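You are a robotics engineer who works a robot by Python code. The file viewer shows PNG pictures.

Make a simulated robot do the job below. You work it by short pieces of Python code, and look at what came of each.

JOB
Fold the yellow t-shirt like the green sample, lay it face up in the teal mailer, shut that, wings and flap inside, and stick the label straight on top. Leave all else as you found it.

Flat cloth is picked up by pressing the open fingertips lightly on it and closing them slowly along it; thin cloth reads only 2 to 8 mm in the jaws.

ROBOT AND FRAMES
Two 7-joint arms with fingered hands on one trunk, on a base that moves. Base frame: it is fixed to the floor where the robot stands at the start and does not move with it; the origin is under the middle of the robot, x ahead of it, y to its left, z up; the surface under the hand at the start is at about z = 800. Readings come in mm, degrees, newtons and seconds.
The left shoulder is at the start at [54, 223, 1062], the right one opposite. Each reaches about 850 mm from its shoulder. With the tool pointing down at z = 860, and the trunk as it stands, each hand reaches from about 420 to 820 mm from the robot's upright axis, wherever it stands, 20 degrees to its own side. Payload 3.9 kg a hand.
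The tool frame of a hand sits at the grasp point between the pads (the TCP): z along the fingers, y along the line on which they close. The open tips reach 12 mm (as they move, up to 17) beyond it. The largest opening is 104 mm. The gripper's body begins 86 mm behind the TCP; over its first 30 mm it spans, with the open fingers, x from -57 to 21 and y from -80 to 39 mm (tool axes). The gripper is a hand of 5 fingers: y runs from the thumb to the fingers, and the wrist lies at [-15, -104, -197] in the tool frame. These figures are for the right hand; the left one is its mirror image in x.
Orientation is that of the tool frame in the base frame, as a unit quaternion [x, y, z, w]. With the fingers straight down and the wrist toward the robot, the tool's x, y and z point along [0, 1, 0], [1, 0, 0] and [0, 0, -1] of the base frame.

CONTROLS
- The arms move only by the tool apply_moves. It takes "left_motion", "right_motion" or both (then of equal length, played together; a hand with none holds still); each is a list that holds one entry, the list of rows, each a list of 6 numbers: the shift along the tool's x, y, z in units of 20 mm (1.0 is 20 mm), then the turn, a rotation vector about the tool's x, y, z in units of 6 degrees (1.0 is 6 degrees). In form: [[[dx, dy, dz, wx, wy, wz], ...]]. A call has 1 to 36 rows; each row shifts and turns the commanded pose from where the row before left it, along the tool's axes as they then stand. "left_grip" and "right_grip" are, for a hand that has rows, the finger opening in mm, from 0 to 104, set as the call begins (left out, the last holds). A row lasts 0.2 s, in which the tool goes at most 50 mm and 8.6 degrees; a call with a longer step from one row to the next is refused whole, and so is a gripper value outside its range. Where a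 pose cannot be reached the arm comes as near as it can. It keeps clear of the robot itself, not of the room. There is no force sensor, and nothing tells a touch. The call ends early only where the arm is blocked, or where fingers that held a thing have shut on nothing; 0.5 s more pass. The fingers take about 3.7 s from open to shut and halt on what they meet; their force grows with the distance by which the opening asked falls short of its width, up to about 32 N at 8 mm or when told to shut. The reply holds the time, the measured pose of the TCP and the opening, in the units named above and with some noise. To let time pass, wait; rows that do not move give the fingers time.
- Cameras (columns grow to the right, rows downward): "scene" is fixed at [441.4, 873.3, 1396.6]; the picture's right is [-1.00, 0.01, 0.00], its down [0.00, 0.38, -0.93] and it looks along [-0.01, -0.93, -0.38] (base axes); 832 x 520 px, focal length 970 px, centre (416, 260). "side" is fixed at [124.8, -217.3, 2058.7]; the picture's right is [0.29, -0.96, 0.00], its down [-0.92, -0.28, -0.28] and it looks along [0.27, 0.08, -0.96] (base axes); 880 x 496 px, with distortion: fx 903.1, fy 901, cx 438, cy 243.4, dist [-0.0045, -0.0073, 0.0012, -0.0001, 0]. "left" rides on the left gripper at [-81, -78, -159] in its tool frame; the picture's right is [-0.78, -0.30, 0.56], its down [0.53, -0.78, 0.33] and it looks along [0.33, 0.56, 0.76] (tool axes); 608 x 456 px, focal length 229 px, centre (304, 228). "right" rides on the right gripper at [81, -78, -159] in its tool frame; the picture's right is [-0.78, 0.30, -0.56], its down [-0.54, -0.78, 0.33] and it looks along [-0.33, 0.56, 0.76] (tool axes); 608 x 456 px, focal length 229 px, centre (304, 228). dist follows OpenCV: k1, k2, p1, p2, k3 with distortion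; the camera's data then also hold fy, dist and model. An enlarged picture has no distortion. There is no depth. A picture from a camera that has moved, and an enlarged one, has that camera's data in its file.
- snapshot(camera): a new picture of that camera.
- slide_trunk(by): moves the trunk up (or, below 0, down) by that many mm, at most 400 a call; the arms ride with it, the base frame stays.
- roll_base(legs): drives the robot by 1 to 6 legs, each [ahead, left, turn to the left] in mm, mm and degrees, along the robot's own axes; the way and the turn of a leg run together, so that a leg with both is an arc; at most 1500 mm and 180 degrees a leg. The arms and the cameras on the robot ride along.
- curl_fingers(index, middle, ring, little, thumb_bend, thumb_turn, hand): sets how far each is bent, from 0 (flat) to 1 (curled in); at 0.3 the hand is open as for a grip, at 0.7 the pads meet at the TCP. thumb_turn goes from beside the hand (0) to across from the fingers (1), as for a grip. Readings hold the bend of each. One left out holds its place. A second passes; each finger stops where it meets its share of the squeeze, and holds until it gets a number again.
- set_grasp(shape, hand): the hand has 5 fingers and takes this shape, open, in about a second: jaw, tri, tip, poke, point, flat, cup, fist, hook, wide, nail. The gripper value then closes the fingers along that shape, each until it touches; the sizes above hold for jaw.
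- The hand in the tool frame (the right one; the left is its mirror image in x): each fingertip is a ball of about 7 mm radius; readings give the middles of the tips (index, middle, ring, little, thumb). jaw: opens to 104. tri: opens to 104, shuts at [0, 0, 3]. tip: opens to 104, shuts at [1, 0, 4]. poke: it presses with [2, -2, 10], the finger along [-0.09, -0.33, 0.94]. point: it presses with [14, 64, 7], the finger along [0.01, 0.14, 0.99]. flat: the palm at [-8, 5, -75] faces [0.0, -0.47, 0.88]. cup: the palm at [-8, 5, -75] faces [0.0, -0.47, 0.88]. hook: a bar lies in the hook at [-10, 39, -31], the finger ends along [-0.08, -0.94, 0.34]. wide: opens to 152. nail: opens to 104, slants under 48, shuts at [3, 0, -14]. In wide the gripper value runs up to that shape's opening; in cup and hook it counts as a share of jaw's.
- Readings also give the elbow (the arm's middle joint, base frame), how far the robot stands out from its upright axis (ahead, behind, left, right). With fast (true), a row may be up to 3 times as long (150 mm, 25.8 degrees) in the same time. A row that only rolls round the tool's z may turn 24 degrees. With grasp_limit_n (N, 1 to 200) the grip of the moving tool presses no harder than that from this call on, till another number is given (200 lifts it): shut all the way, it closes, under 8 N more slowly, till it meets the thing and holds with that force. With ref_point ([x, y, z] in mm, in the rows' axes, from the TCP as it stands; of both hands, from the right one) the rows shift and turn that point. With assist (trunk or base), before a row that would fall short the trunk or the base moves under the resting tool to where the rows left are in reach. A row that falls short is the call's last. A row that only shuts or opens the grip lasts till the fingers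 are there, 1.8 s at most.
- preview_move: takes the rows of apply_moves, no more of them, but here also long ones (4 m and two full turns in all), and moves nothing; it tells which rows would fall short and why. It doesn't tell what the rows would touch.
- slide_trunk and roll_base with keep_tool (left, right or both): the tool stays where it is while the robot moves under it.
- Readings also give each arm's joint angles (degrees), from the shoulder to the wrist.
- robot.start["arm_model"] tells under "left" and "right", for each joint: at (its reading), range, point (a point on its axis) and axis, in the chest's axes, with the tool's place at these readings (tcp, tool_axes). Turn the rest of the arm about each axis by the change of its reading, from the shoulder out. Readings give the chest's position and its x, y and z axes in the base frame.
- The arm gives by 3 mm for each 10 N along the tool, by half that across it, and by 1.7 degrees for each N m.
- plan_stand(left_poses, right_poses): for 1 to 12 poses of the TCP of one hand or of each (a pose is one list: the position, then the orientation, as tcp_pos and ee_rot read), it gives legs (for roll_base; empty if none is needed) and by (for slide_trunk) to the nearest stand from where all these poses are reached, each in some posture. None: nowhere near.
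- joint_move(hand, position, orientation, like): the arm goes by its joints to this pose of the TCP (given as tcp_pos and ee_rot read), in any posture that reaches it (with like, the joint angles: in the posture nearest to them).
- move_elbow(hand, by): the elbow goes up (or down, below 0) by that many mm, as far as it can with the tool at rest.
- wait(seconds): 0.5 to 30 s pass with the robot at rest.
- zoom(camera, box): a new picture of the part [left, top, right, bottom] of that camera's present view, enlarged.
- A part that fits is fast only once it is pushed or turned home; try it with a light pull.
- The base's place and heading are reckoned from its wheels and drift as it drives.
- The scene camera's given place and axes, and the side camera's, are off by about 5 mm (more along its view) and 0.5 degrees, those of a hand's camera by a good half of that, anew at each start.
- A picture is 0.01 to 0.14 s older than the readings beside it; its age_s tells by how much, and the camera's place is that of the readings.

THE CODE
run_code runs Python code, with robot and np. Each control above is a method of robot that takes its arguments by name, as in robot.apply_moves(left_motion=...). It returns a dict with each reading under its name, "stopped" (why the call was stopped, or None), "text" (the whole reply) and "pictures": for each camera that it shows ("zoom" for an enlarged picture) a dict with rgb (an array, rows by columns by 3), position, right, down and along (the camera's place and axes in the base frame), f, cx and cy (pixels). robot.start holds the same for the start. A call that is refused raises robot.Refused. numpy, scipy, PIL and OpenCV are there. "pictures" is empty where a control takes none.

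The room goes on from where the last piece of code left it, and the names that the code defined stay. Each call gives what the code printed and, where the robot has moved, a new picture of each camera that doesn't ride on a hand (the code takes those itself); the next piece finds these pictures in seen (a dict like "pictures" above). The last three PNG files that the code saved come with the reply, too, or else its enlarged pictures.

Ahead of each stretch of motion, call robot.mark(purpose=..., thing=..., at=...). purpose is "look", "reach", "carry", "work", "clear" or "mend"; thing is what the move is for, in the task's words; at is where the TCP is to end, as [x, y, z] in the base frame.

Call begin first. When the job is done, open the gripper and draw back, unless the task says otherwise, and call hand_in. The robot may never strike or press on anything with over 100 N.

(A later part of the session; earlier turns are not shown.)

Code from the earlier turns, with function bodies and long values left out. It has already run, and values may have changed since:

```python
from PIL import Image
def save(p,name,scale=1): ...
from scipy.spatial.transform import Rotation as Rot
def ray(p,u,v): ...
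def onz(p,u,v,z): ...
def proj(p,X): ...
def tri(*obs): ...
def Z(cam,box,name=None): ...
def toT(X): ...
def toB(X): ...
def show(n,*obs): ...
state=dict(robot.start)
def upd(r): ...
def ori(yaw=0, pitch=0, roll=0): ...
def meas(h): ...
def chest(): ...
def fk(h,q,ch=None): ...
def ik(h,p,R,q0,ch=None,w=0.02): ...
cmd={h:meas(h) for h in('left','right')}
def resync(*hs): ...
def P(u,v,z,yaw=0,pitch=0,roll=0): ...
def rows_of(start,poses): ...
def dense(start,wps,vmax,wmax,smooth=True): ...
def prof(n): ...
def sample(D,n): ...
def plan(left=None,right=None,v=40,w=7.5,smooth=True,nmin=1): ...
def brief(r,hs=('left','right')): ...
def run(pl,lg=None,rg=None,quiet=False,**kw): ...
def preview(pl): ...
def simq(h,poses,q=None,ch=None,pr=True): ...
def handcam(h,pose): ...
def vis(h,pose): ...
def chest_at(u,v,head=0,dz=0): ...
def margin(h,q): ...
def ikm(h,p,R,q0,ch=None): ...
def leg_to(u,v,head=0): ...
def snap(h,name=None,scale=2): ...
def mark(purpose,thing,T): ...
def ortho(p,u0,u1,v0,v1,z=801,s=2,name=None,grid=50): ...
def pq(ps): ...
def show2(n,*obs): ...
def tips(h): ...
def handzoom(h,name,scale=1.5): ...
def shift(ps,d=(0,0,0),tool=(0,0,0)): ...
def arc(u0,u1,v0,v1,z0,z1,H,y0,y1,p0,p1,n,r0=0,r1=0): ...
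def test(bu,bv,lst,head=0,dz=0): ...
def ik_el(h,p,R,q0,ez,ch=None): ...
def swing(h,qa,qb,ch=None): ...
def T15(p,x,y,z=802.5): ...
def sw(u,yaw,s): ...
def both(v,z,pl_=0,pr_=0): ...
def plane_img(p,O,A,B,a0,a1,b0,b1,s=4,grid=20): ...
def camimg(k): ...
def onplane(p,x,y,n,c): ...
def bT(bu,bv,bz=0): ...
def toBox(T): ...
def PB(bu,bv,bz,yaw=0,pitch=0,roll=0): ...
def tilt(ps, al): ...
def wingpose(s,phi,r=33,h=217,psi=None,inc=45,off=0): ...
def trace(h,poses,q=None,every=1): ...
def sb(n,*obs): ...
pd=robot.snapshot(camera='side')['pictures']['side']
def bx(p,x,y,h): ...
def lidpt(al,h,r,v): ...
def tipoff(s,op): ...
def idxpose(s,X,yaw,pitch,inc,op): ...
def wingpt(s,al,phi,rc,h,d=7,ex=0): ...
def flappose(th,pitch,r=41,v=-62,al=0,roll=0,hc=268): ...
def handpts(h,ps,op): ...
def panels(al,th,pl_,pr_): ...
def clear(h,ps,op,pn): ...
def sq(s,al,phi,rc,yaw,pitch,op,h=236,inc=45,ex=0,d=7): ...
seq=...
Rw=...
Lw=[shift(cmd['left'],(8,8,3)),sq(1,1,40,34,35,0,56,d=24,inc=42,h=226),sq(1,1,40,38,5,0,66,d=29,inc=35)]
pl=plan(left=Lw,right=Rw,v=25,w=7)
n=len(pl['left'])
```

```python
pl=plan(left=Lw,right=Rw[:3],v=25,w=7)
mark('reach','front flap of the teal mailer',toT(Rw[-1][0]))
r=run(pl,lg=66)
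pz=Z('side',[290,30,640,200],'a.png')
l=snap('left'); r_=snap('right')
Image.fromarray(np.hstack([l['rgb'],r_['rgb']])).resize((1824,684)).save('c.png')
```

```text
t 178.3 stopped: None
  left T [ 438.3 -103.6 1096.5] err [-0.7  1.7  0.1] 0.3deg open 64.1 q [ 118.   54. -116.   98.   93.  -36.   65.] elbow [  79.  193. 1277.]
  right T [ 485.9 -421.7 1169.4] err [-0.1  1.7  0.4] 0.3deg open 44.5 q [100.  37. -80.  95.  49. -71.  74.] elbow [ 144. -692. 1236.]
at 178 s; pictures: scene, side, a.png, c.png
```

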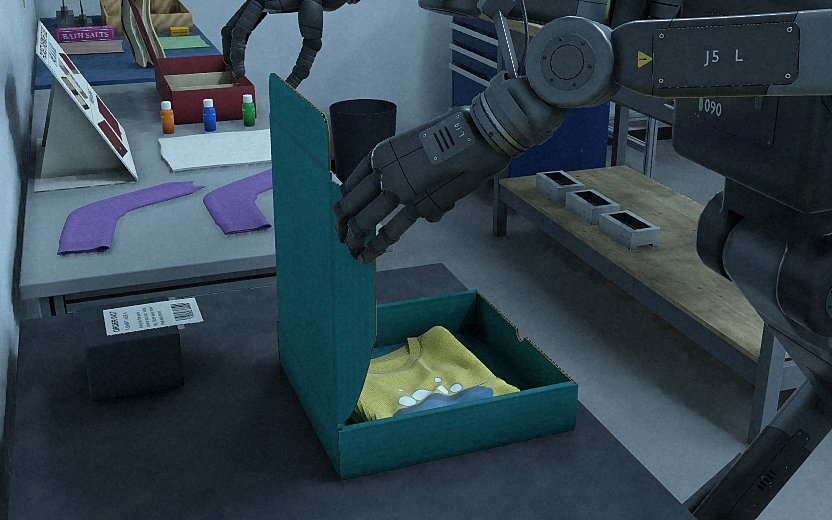

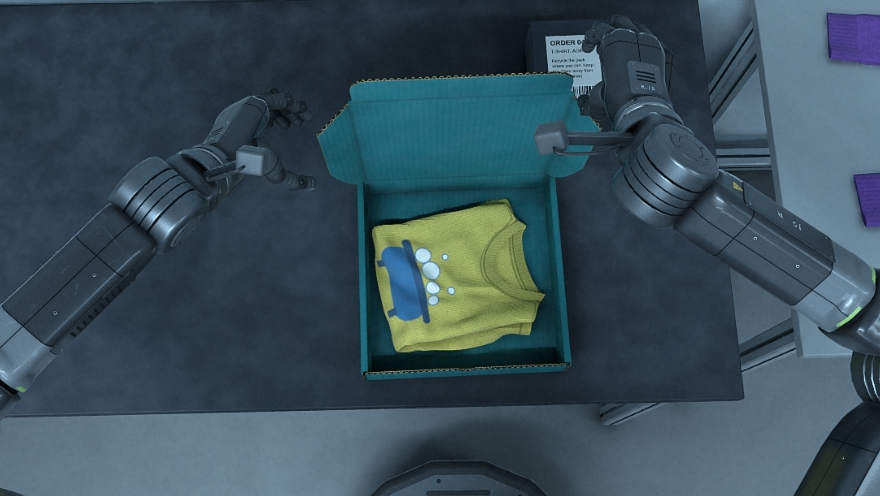

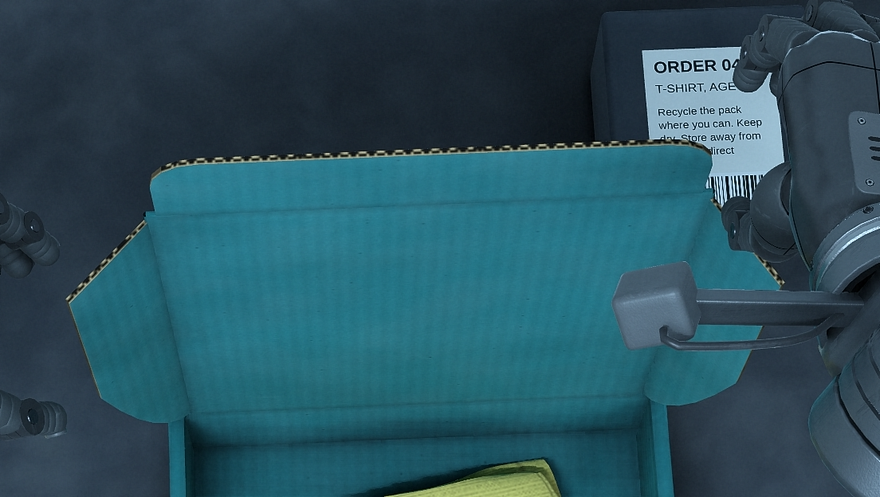

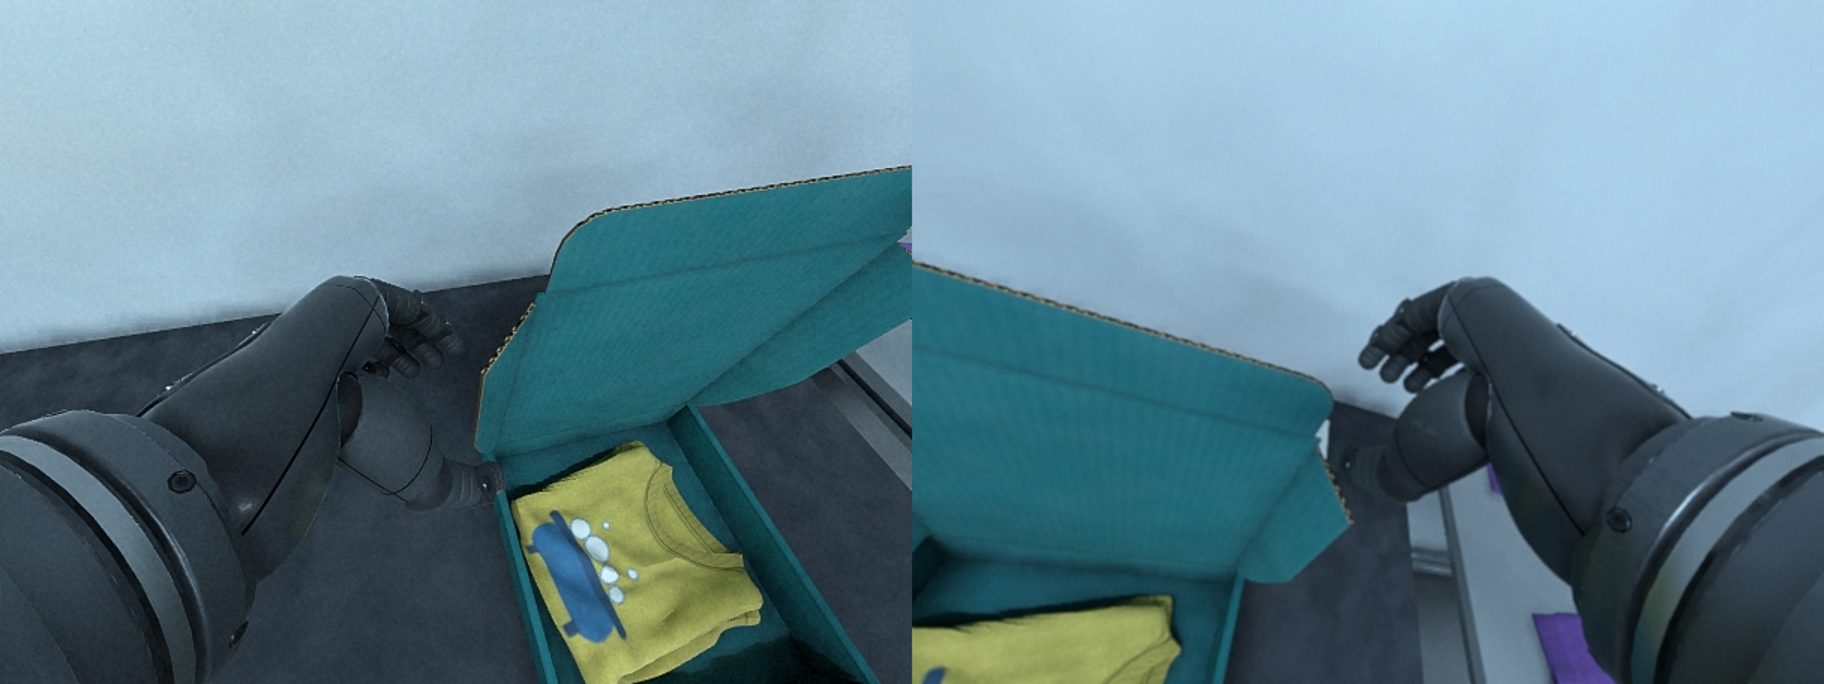

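```python
pl=plan(right=[flappose(0,25,v=-105,al=1.3),flappose(0,25,v=-62,al=1.3)],v=25,w=7)
mark('reach','front flap of the teal mailer',toT(pl['right'][-1][0]))
r=run(pl,rg=26)
r=run({'right':[cmd['right']]*2},rg=0,grasp_limit_n=25)
print([toBox(toT(t)).round(1) for t in tips('right')], state['right_bend'])
Z('scene',[200,20,420,160],'a.png')
r_=snap('right','c.png',1.5)
```

```text
t 180.2 stopped: None
  right T [ 482.  -342.7 1170.2] err [-0.3  2.7  0.3] 0.4deg open 28.3 q [103.  25. -85.  94.  43. -75.  71.] elbow [ 174. -632. 1254.]
t 182.2 stopped: None
  right T [ 482.2 -344.5 1170.2] err [-0.1  0.8  0.3] 0.7deg open 0.5 q [103.  25. -85.  94.  43. -75.  70.] elbow [ 174. -633. 1254.]
[array([ -0.4, -54.7, 307.8]), array([ -0.4, -71.9, 308.3]), array([ -2. , -88.1, 310.3]), array([  -5.2, -104.3,  322.8]), array([-12.5, -60.5, 304.3])] [0.71, 0.71, 0.71, 0.71, 0.67, 1.0]
at 182 s; pictures: scene, side, a.png, c.png
```

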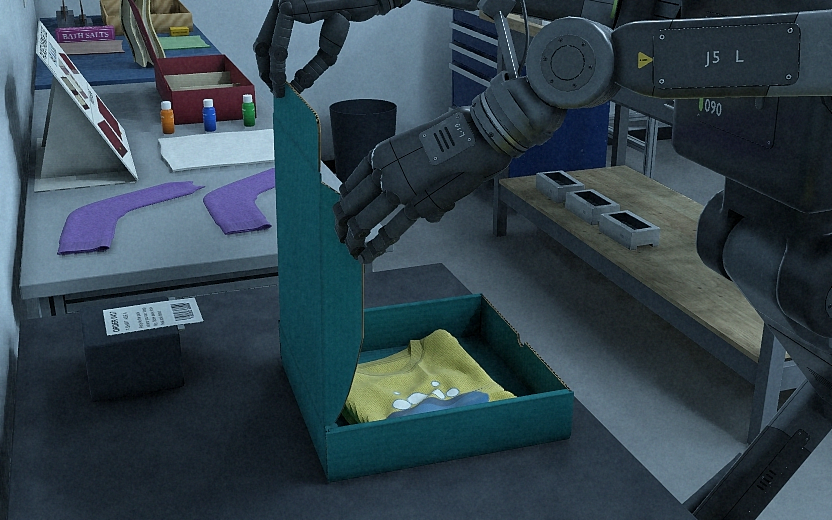

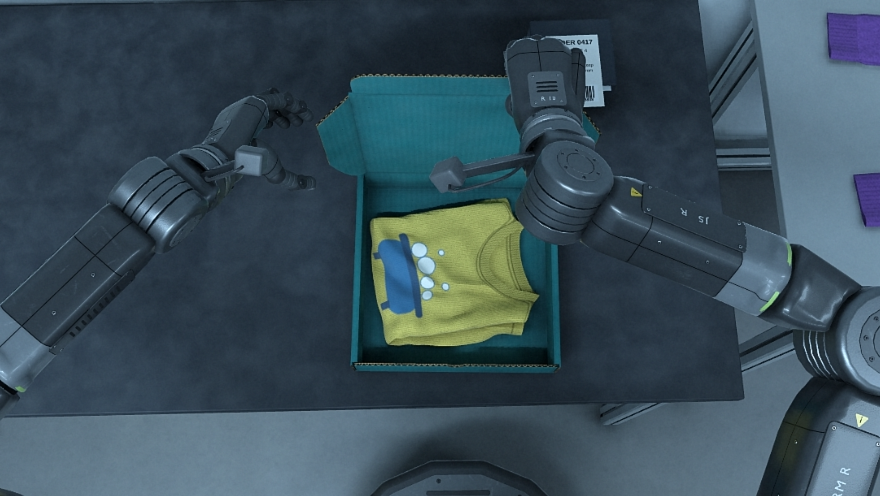

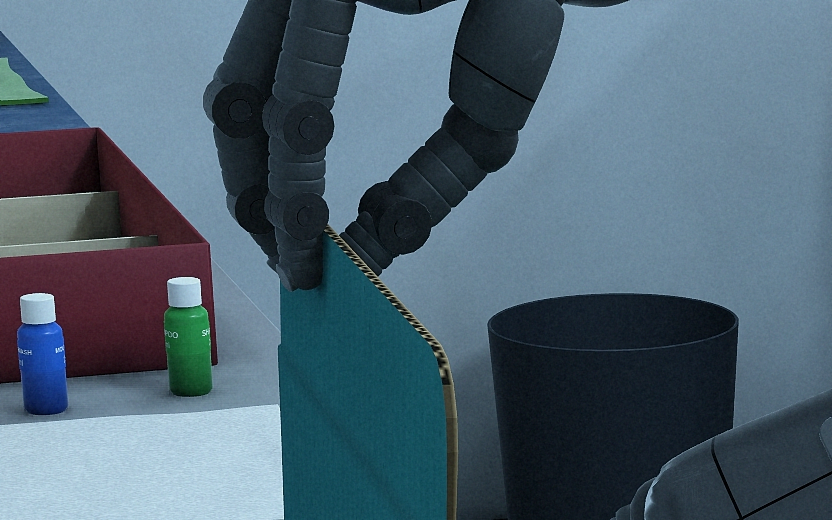

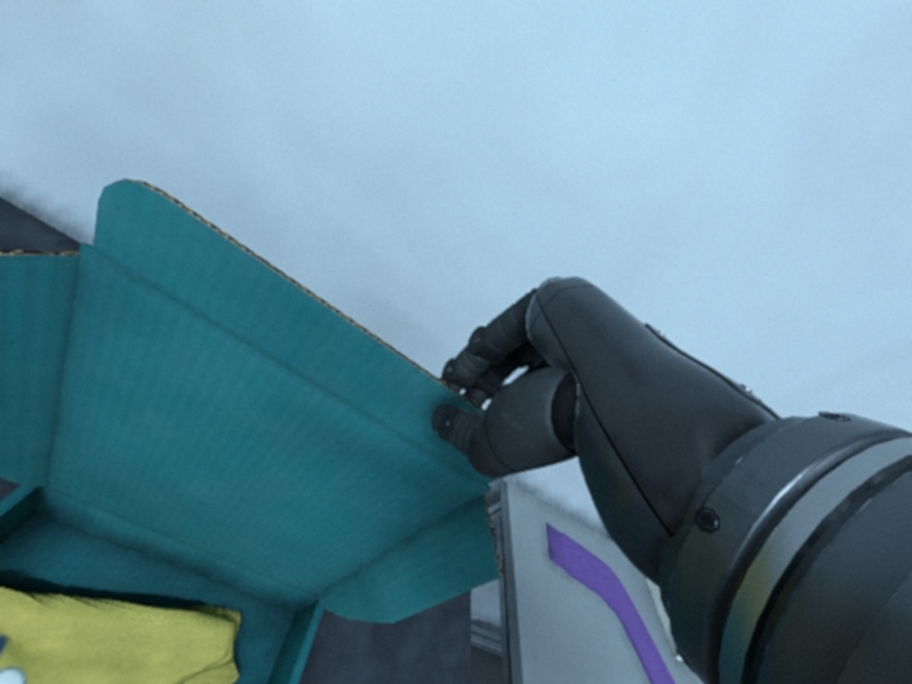

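```python
p2=robot.snapshot(camera='side')['pictures']['side']
a=ortho(pd,190,540,-460,-110,861,s=2.4,grid=50); b=ortho(p2,190,540,-460,-110,861,s=2.4,grid=50)
Image.fromarray(np.hstack([a,b])).save('a.png')
a=ortho(pd,440,560,-490,-80,1184,s=3.5,grid=20); b=ortho(p2,440,560,-490,-80,1184,s=3.5,grid=20)
Image.fromarray(np.vstack([a,b])).save('b.png')
```

```text
at 182 s; pictures: a.png, b.png
```

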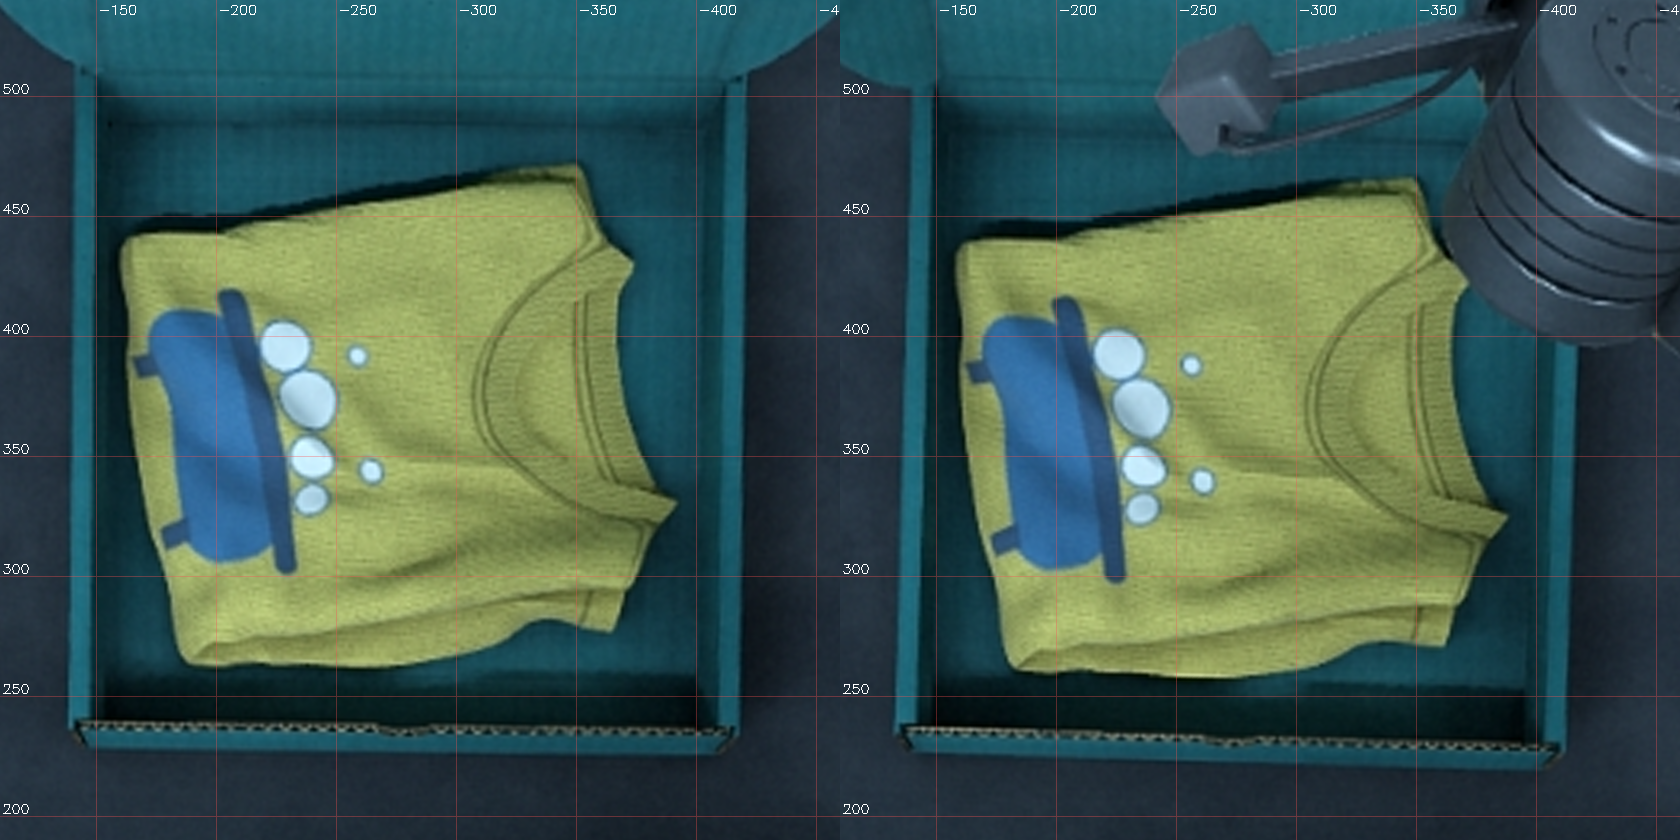

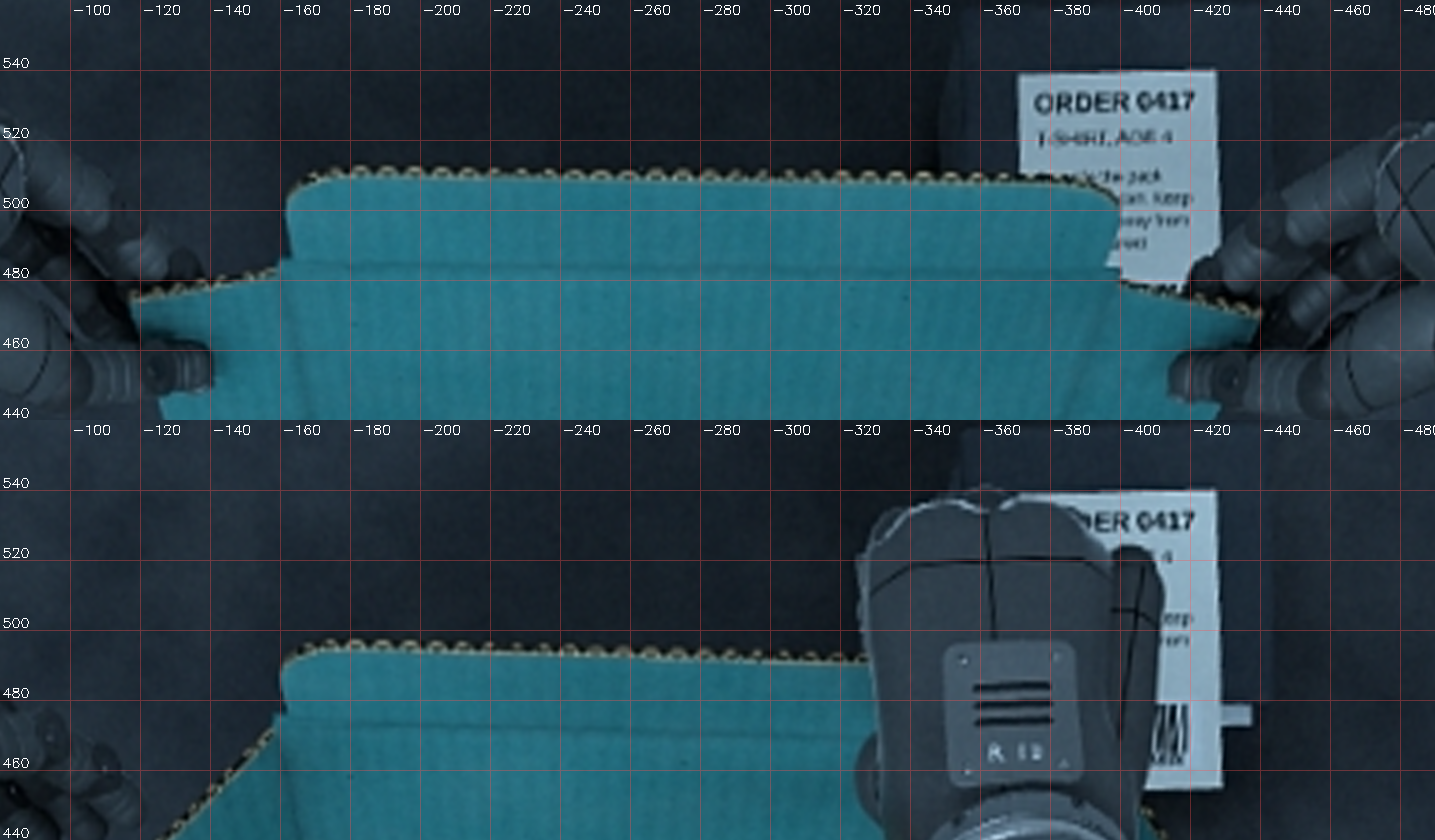

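```python
BX=dict(o=np.array([491.2,-285,861.]),a=-2.2)
t0=toBox(toT(cmd['right'][0])); print(t0.round(1))
def fpose(th,pitch,dz=-4,cu=-4.5,r=40.5):
    t=np.radians(th); return PB(cu-r*np.sin(t),t0[1],268+r*np.cos(t)+dz,3.05,pitch,0)
print(toBox(toT(fpose(5,25,0)[0])).round(1))
pl=plan(right=[fpose(10,28,-3),fpose(22,37),fpose(38,48),fpose(55,58)],v=8,w=5)
print(len(pl['right']))
mark('work','front flap of the teal mailer',toT(pl['right'][-1][0]))
r=run(pl)
print([toBox(toT(t)).round(1) for t in tips('right')], state['right_bend'])
Z('scene',[200,20,420,160],'a.png')
r_=snap('right','c.png',1.5)
```

```text
[ -6.6 -60.7 308.9]
[ -8.  -60.7 308.3]
9
t 184.6 stopped: None
  right T [ 446.9 -342.1 1160.8] err [-4.3  2.1 12.6] 1.6deg open 0.9 q [ 93.  30. -95. 114.  -7. -83.  94.] elbow [ 169. -659. 1198.]
[array([-36. , -54.4, 303.3]), array([-35.9, -68.9, 302.6]), array([-37.1, -85.8, 304.9]), array([ -47.4, -103.2,  312.2]), array([-45.4, -58.9, 293.4])] [0.7, 0.7, 0.7, 0.7, 0.68, 1.0]
at 185 s; pictures: scene, side, a.png, c.png
```

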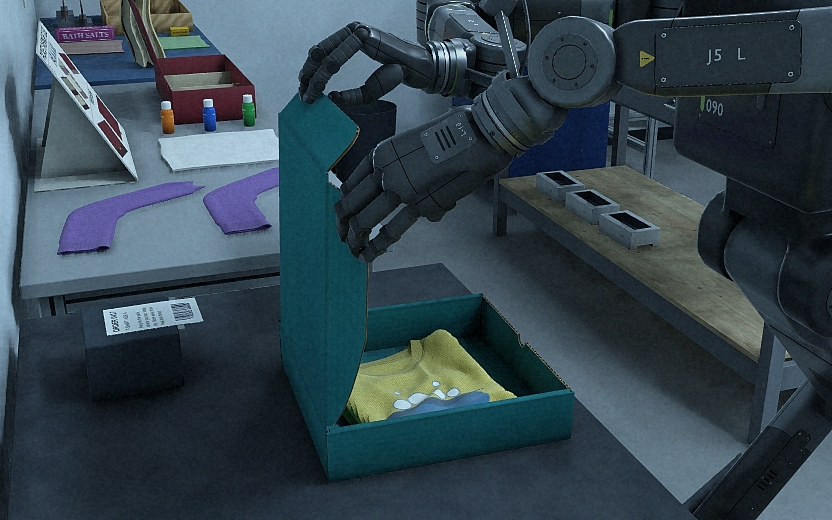

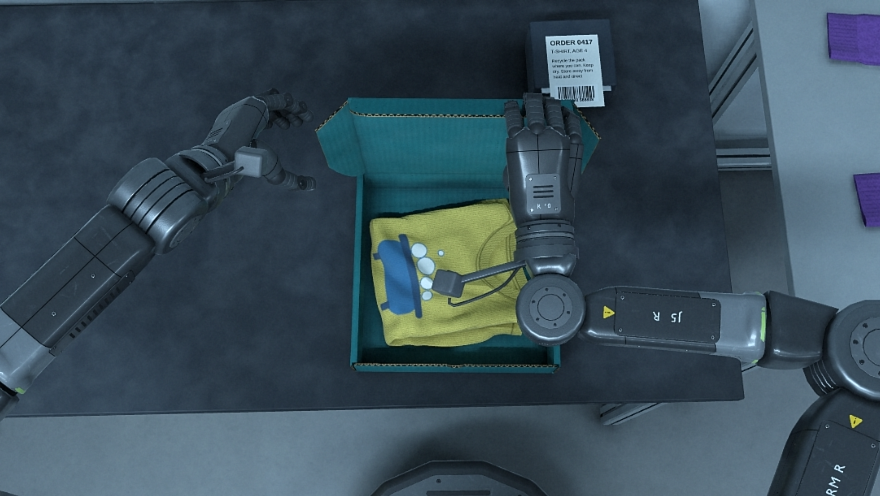

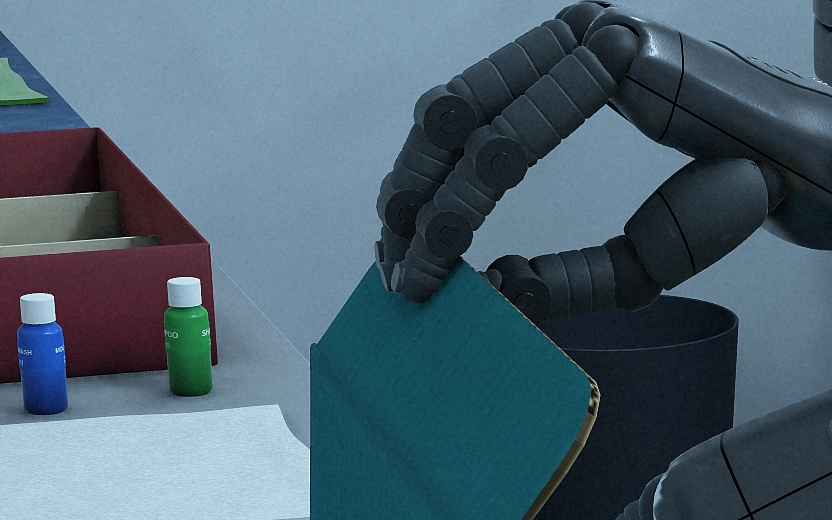

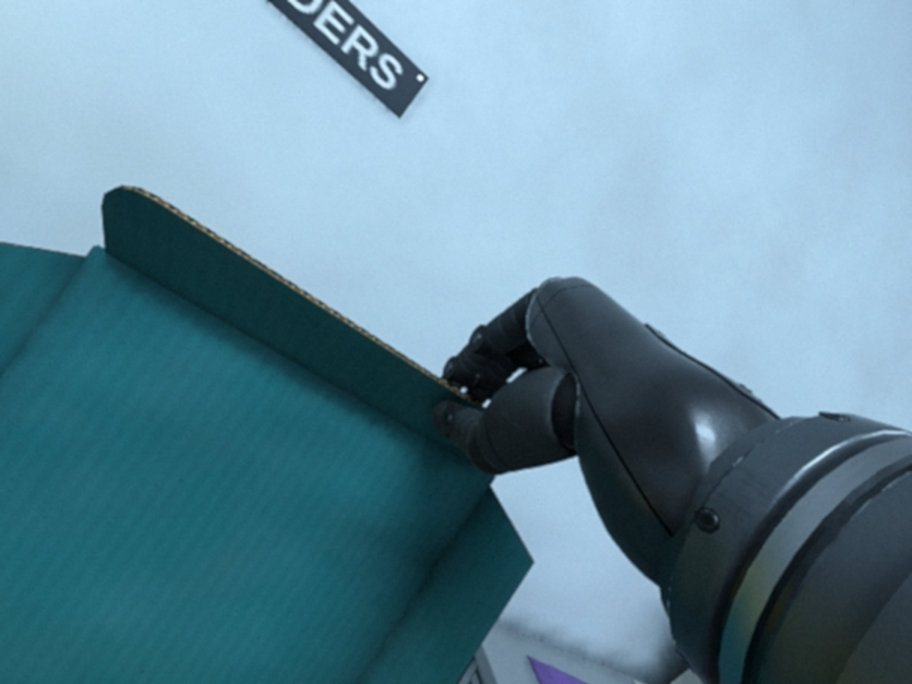

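```python
p,Rm=meas('right'); Rc=cmd['right'][1]
rv=Rot.from_matrix(Rm@Rc.T).as_rotvec(degrees=True); print('rot err T',toT(rv).round(2))
rv=Rot.from_matrix(fpose(55,60)[1]@Rc.T).as_rotvec(degrees=True); print('+2 pitch is',toT(rv).round(2))
print(state['right_fingertips'], state['chest position'], state['trunk travel left (down, up)'])
print(r['text'][:1200])
pz=Z('scene',[260,70,380,190],'a.png')
hz=handzoom('right','b.png')
```

```text
rot err T [-1.3 -1.  -0.1]
+2 pitch is [ 0. -2. -0.]
[[4.0, 6.3, 3.6], [-10.5, 5.1, 3.5], [-27.4, 5.7, 0.8], [-44.4, 5.9, -12.4], [0.2, -7.2, 0.4]] [-63.8, -315.6, 1192.7] [-307.0, 84.0]
clock: 184.6
left_tcp_pos: [446.6, 38.8, 1097.4]
left_ee_rot: [0.52, 0.799, -0.165, 0.255]
left_opening: 64.1
left_shape: jaw
left_bend: [0.45, 0.45, 0.44, 0.44, 0.46, 0.99]
left_fingertips: [[-5.9, 40.0, 3.7], [11.2, 39.1, 3.8], [28.6, 41.5, -0.8], [42.0, 43.1, -12.9], [0.2, -41.5, 2.1]]
left_joint angles: [118.8, 53.8, -117.2, 97.8, 93.6, -35.0, 64.6]
left_elbow: [16.0, 206.0, 1279.0]
right_tcp_pos: [531.4, -185.4, 1160.8]
right_ee_rot: [0.501, 0.711, 0.395, 0.294]
right_opening: 0.9
right_shape: jaw
right_bend: [0.7, 0.7, 0.7, 0.7, 0.68, 1.0]
right_fingertips: [[4.0, 6.3, 3.6], [-10.5, 5.1, 3.5], [-27.4, 5.7, 0.8], [-44.4, 5.9, -12.4], [0.2, -7.2, 0.4]]
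right_joint angles: [93.1, 30.2, -95.4, 114.2, -7.3, -82.6, 94.4]
right_elbow: [366.0, -573.0, 1198.0]
right joints allow a turn about the tool's z of: [100.0, -100.0]
trunk travel left (down, up): [-307.0, 84.0]
robot x, y, heading: [-44.1, -309.9, 17.2]
stands out: [640.0, 360.0, 560.0, 430.0]
chest position: [-63.8, -315.6, 1192.7]
chest axes: [[0.955, 0.2954, -0.026], [-0.2956, 0.9553, -0.0015], [0.0244, 0.0091, 0.9997]]
at 185 s; pictures: a.png, b.png
```

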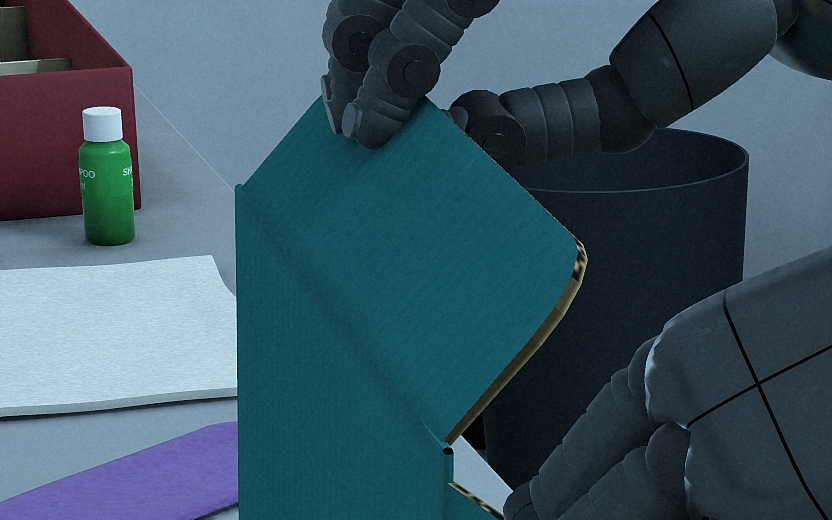

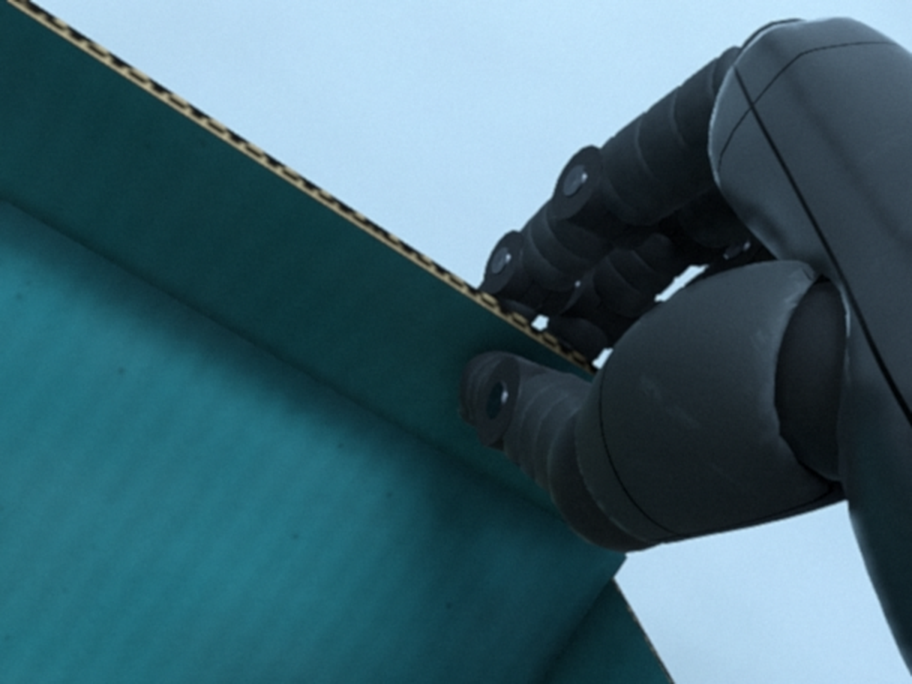

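```python
r=upd(robot.wait(seconds=0.5)); brief(r,['left','right'])
p,Rm=meas('right'); print('rot err T',toT(Rot.from_matrix(Rm@cmd['right'][1].T).as_rotvec(degrees=True)).round(2))
print(state['right_fingertips'], state['chest position'], state['chest axes'])
pz=Z('scene',[260,70,380,190],'a.png')
a=np.radians(BX['a']); nv=toB([-np.sin(a),np.cos(a),0])
def onv(p,x,y,bv): return toBox(onplane(p,x,y,nv,toB(bT(0,bv,0))@nv))
A=onv(pz,447,443,119); B=onv(pz,572,290,119); print(A.round(1),B.round(1),np.degrees(np.arctan2(A[0]-B[0],B[2]-A[2])))
```

```text
t 185.7 stopped: None
  left T [ 437.4 -103.  1097.1] err [-1.6  2.3  0.7] 0.3deg open 64.1 q [ 119.   54. -117.   98.   94.  -35.   64.] elbow [  79.  191. 1279.]
  right T [ 448.3 -342.9 1156.6] err [-2.9  1.3  8.4] 0.9deg open 0.4 q [ 93.  30. -95. 114.  -7. -82.  95.] elbow [ 168. -660. 1196.]
rot err T [-0.7 -0.6  0.1]
[[6.4, 5.3, 4.1], [-10.6, 4.4, 4.0], [-26.9, 5.6, 0.9], [-43.6, 5.5, -12.5], [1.1, -7.5, 1.4]] [-62.6, -315.9, 1192.7] [[0.955, 0.2954, -0.0269], [-0.2955, 0.9553, -0.0009], [0.0255, 0.0088, 0.9996]]
[ -7.3 119.  267.3] [-35.9 119.  299.2] 41.86221426090852
at 186 s; pictures: scene, side, a.png
```

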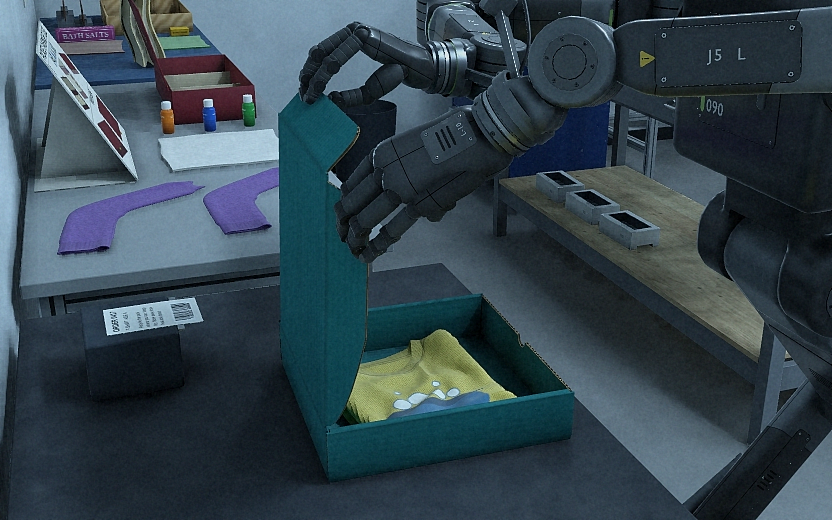

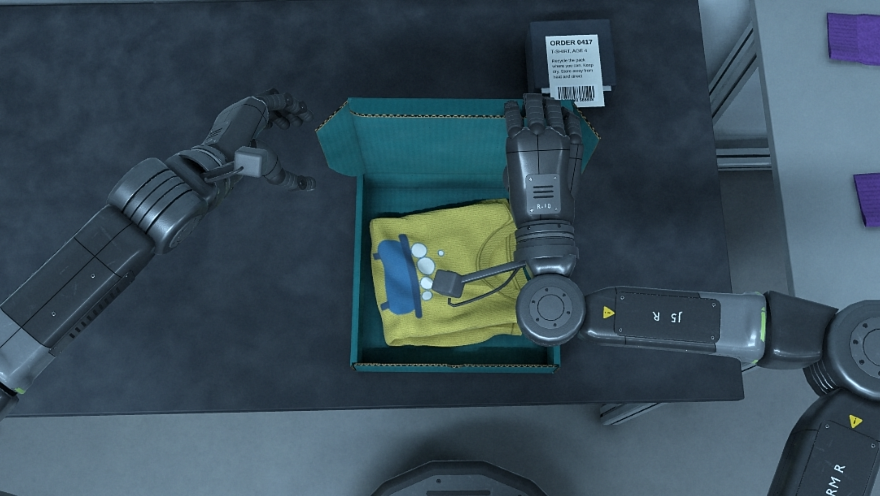

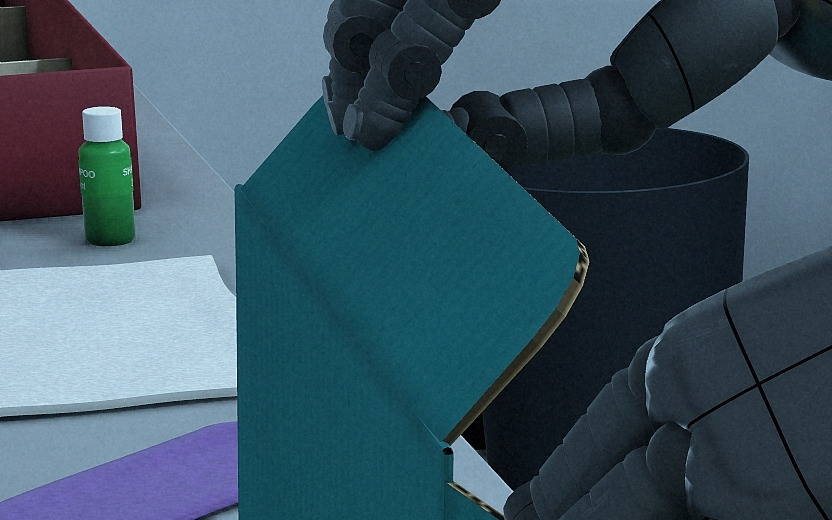

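```python
pl=plan(right=[fpose(65,68),fpose(76,77),fpose(86,85,-3)],v=5,w=4.5)
print(len(pl['right'])); 
r=run(pl)
print([toBox(toT(t)).round(1) for t in tips('right')], state['right_bend'])
p,Rm=meas('right'); print('rot err T',toT(Rot.from_matrix(Rm@cmd['right'][1].T).as_rotvec(degrees=True)).round(2))
pz=Z('scene',[260,70,380,190],'a.png')
```

```text
7
t 187.4 stopped: None
  right T [ 442.4 -342.6 1134. ] err [-1.6  1.3  5.2] 0.7deg open 0.0 q [  83.   27. -107.  106.  -47.  -91.  110.] elbow [ 172. -642. 1142.]
[array([-42.6, -52.1, 276.8]), array([-42.2, -70.2, 276.4]), array([-44.6, -87.5, 277.4]), array([ -55.7, -103.3,  278.2]), array([-44.9, -58.6, 264.6])] [0.71, 0.71, 0.71, 0.71, 0.68, 1.0]
rot err T [-0.6 -0.4 -0. ]
at 187 s; pictures: scene, side, a.png
```

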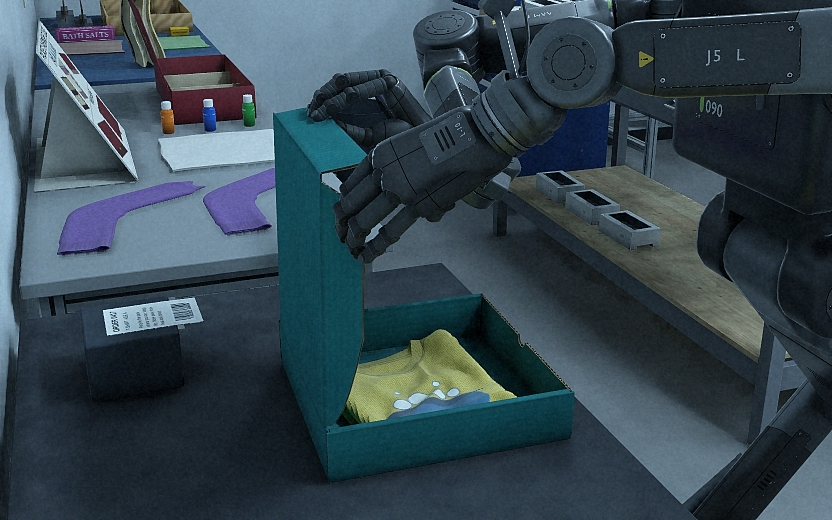

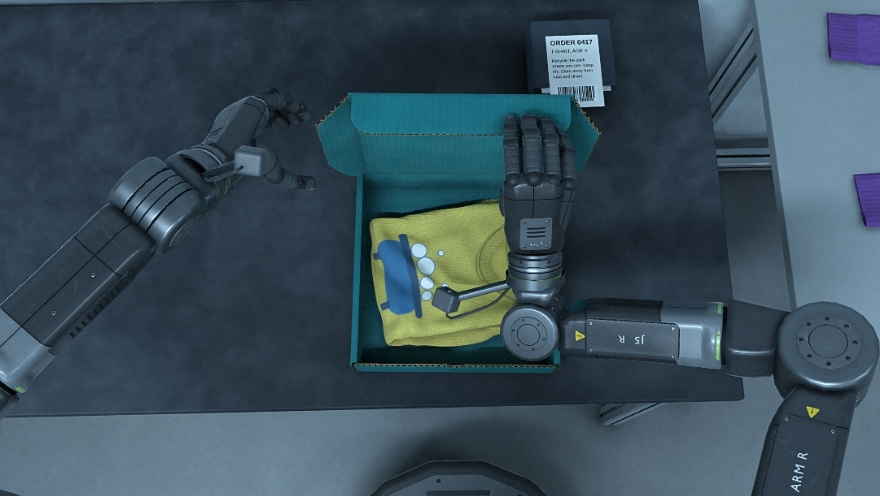

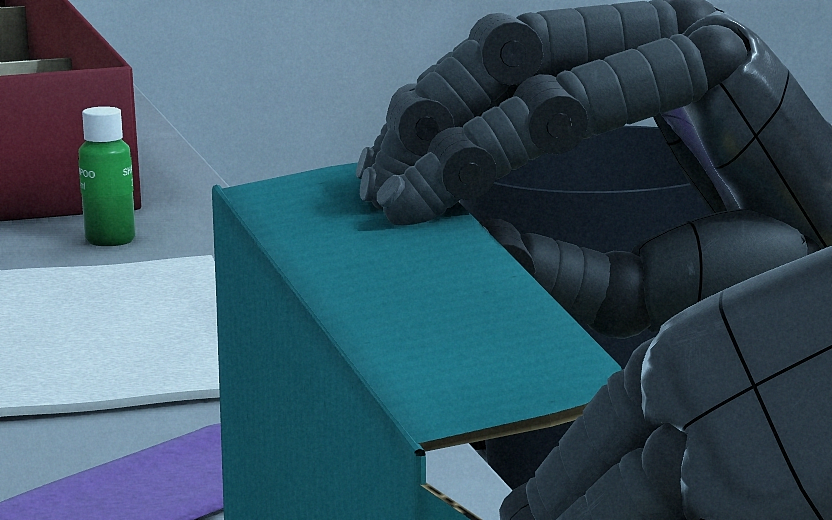

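```python
wp=[fpose(100,92,-3,cu=-3),fpose(115,97,-3,cu=0),fpose(128,100,-3,cu=3),fpose(136,102,-3,cu=5)]
pl=plan(right=wp,v=5,w=4.5); print(len(pl['right']))
preview(pl); trace('right',pl['right'],every=2)
for p,th in zip(wp,(95,110,123,131)): print(clear('right',p,0,panels(0,th,41,44)))
```

```text
10
every row is in reach
right fingertips at the last pose, as now bent (base frame): [[550.0, -173.0, 1102.0], [555.0, -191.0, 1102.0], [558.0, -208.0, 1101.0], [552.0, -226.0, 1099.0], [553.0, -179.0, 1090.0]]
  r 0 [-45. -61. 266.] [  82.   27. -107.  104.  -49.  -91.  111.] e0 wrist [-248.  -86.  175.] elb [-306. -366.  277.]
  r 2 [-43. -61. 258.] [  80.   25. -109.   99.  -56.  -94.  115.] e0 wrist [-235.  -86.  146.] elb [-304. -356.  265.]
  r 4 [-38. -61. 249.] [  79.   23. -111.   93.  -60.  -96.  119.] e0 wrist [-222.  -85.  124.] elb [-303. -347.  255.]
  r 6 [-31. -61. 242.] [  77.   21. -111.   88.  -63.  -97.  122.] e0 wrist [-208.  -85.  108.] elb [-302. -337.  247.]
  r 8 [-25. -61. 237.] [  76.   20. -112.   84.  -65.  -98.  124.] e0 wrist [-196.  -85.   95.] elb [-301. -329.  241.]
  r 9 [-23. -61. 236.] [  76.   19. -112.   83.  -65.  -98.  125.] e0 wrist [-193.  -85.   93.] elb [-301. -327.  240.]
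flap:r -7
lid:m 27, flap:i -7
lid:t 19, flap:i -7
lid:t 13, flap:r -6
at 187 s; pictures: scene, side
```

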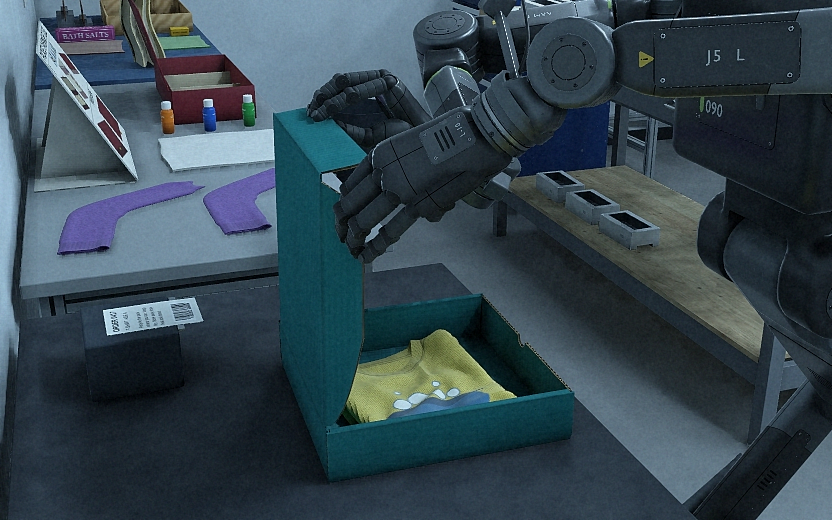

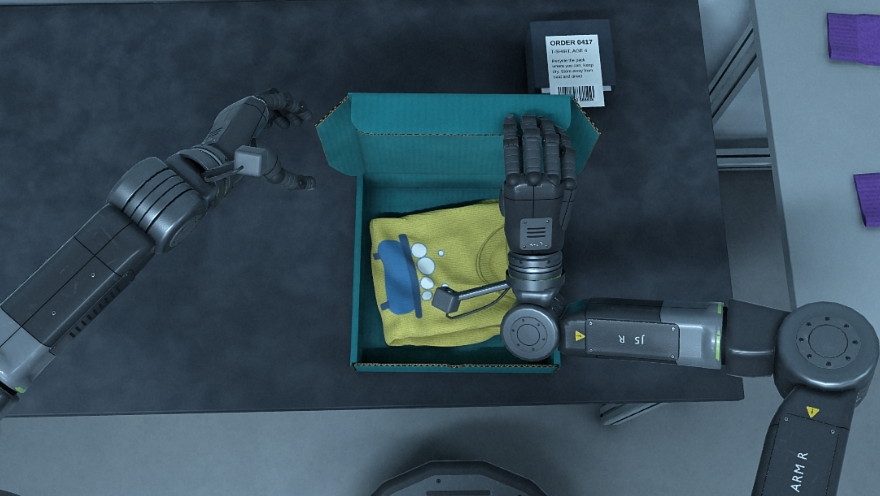

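```python
mark('work','front flap of the teal mailer',toT(pl['right'][-1][0]))
r=run(pl)
print([toBox(toT(t)).round(1) for t in tips('right')], state['right_bend'])
p,Rm=meas('right'); print('rot err T',toT(Rot.from_matrix(Rm@cmd['right'][1].T).as_rotvec(degrees=True)).round(2))
pz=Z('scene',[260,90,380,230],'a.png')
```

```text
t 189.6 stopped: None
  right T [ 464.5 -343.5 1107. ] err [-1.3  1.3 10.1] 1.4deg open 0.0 q [  77.   19. -112.   83.  -66.  -98.  124.] elbow [ 179. -602. 1103.]
[array([-22.6, -53.6, 251.4]), array([-21.4, -69.9, 253. ]), array([-23.3, -87.1, 250.9]), array([ -34.2, -103.5,  245.5]), array([-20.4, -58.3, 238.6])] [0.71, 0.7, 0.7, 0.71, 0.68, 1.0]
rot err T [-0.1 -1.4  0. ]
at 190 s; pictures: scene, side, a.png
```

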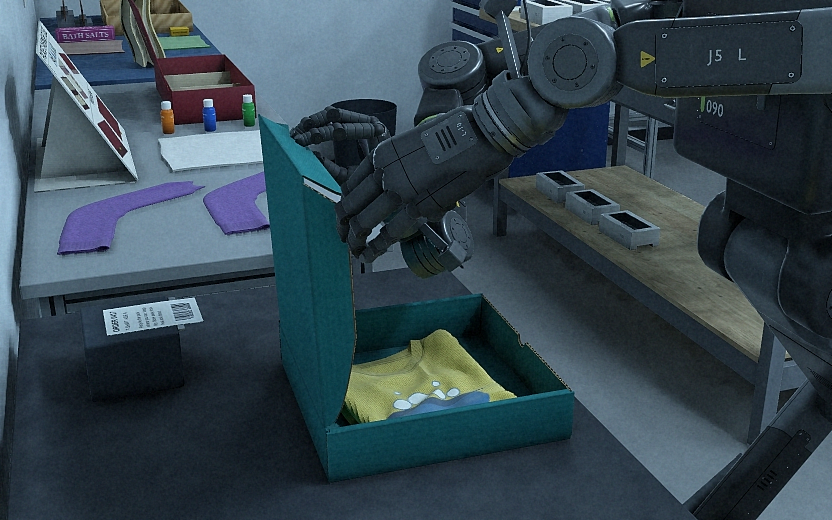

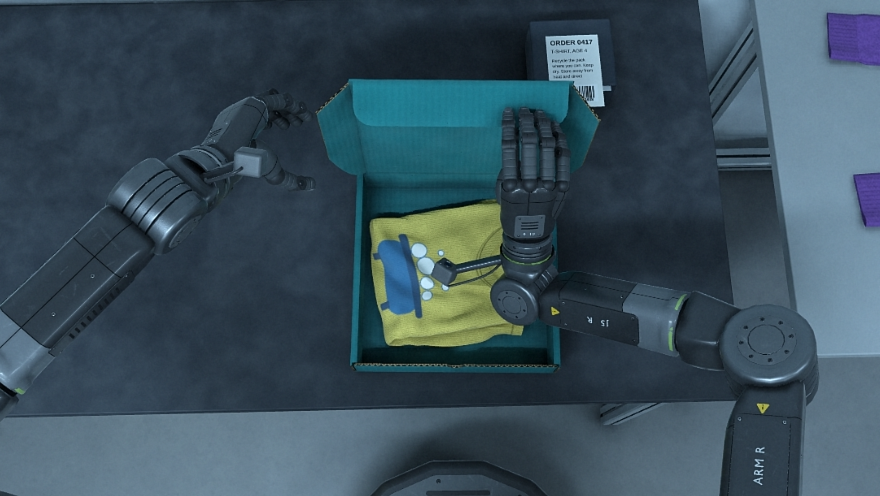

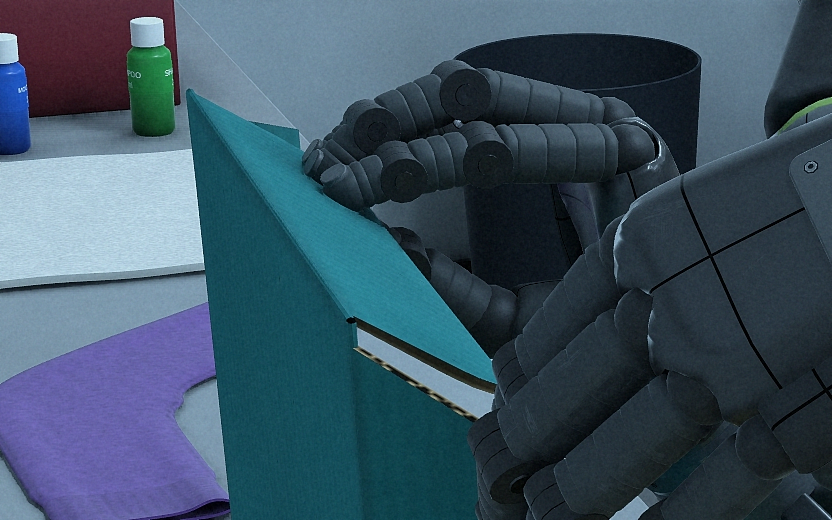

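```python
pl=plan(right=[fpose(118,97,0,cu=1),fpose(102,91,0,cu=-2),fpose(92,85,0,cu=-4)],v=5,w=4,nmin=9)
mark('clear','front flap of the teal mailer',toT(pl['right'][-1][0]))
r=run(pl,rg=66)
print([toBox(toT(t)).round(1) for t in tips('right')], state['right_bend'])
pz=Z('scene',[260,70,380,210],'a.png')
```

```text
t 192.1 stopped: None
  right T [ 444.6 -343.2 1127.9] err [0.2 0.7 0.3] 0.4deg open 66.8 q [  82.   27. -106.  105.  -48.  -90.  110.] elbow [ 171. -643. 1138.]
[array([-36.7, -53.5, 306.1]), array([-36.6, -70.7, 306.8]), array([-40.1, -86.6, 307.9]), array([ -51.3, -102.1,  311.6]), array([-45.4, -60.4, 225.9])] [0.44, 0.44, 0.44, 0.44, 0.44, 0.99]
at 192 s; pictures: scene, side, a.png
```

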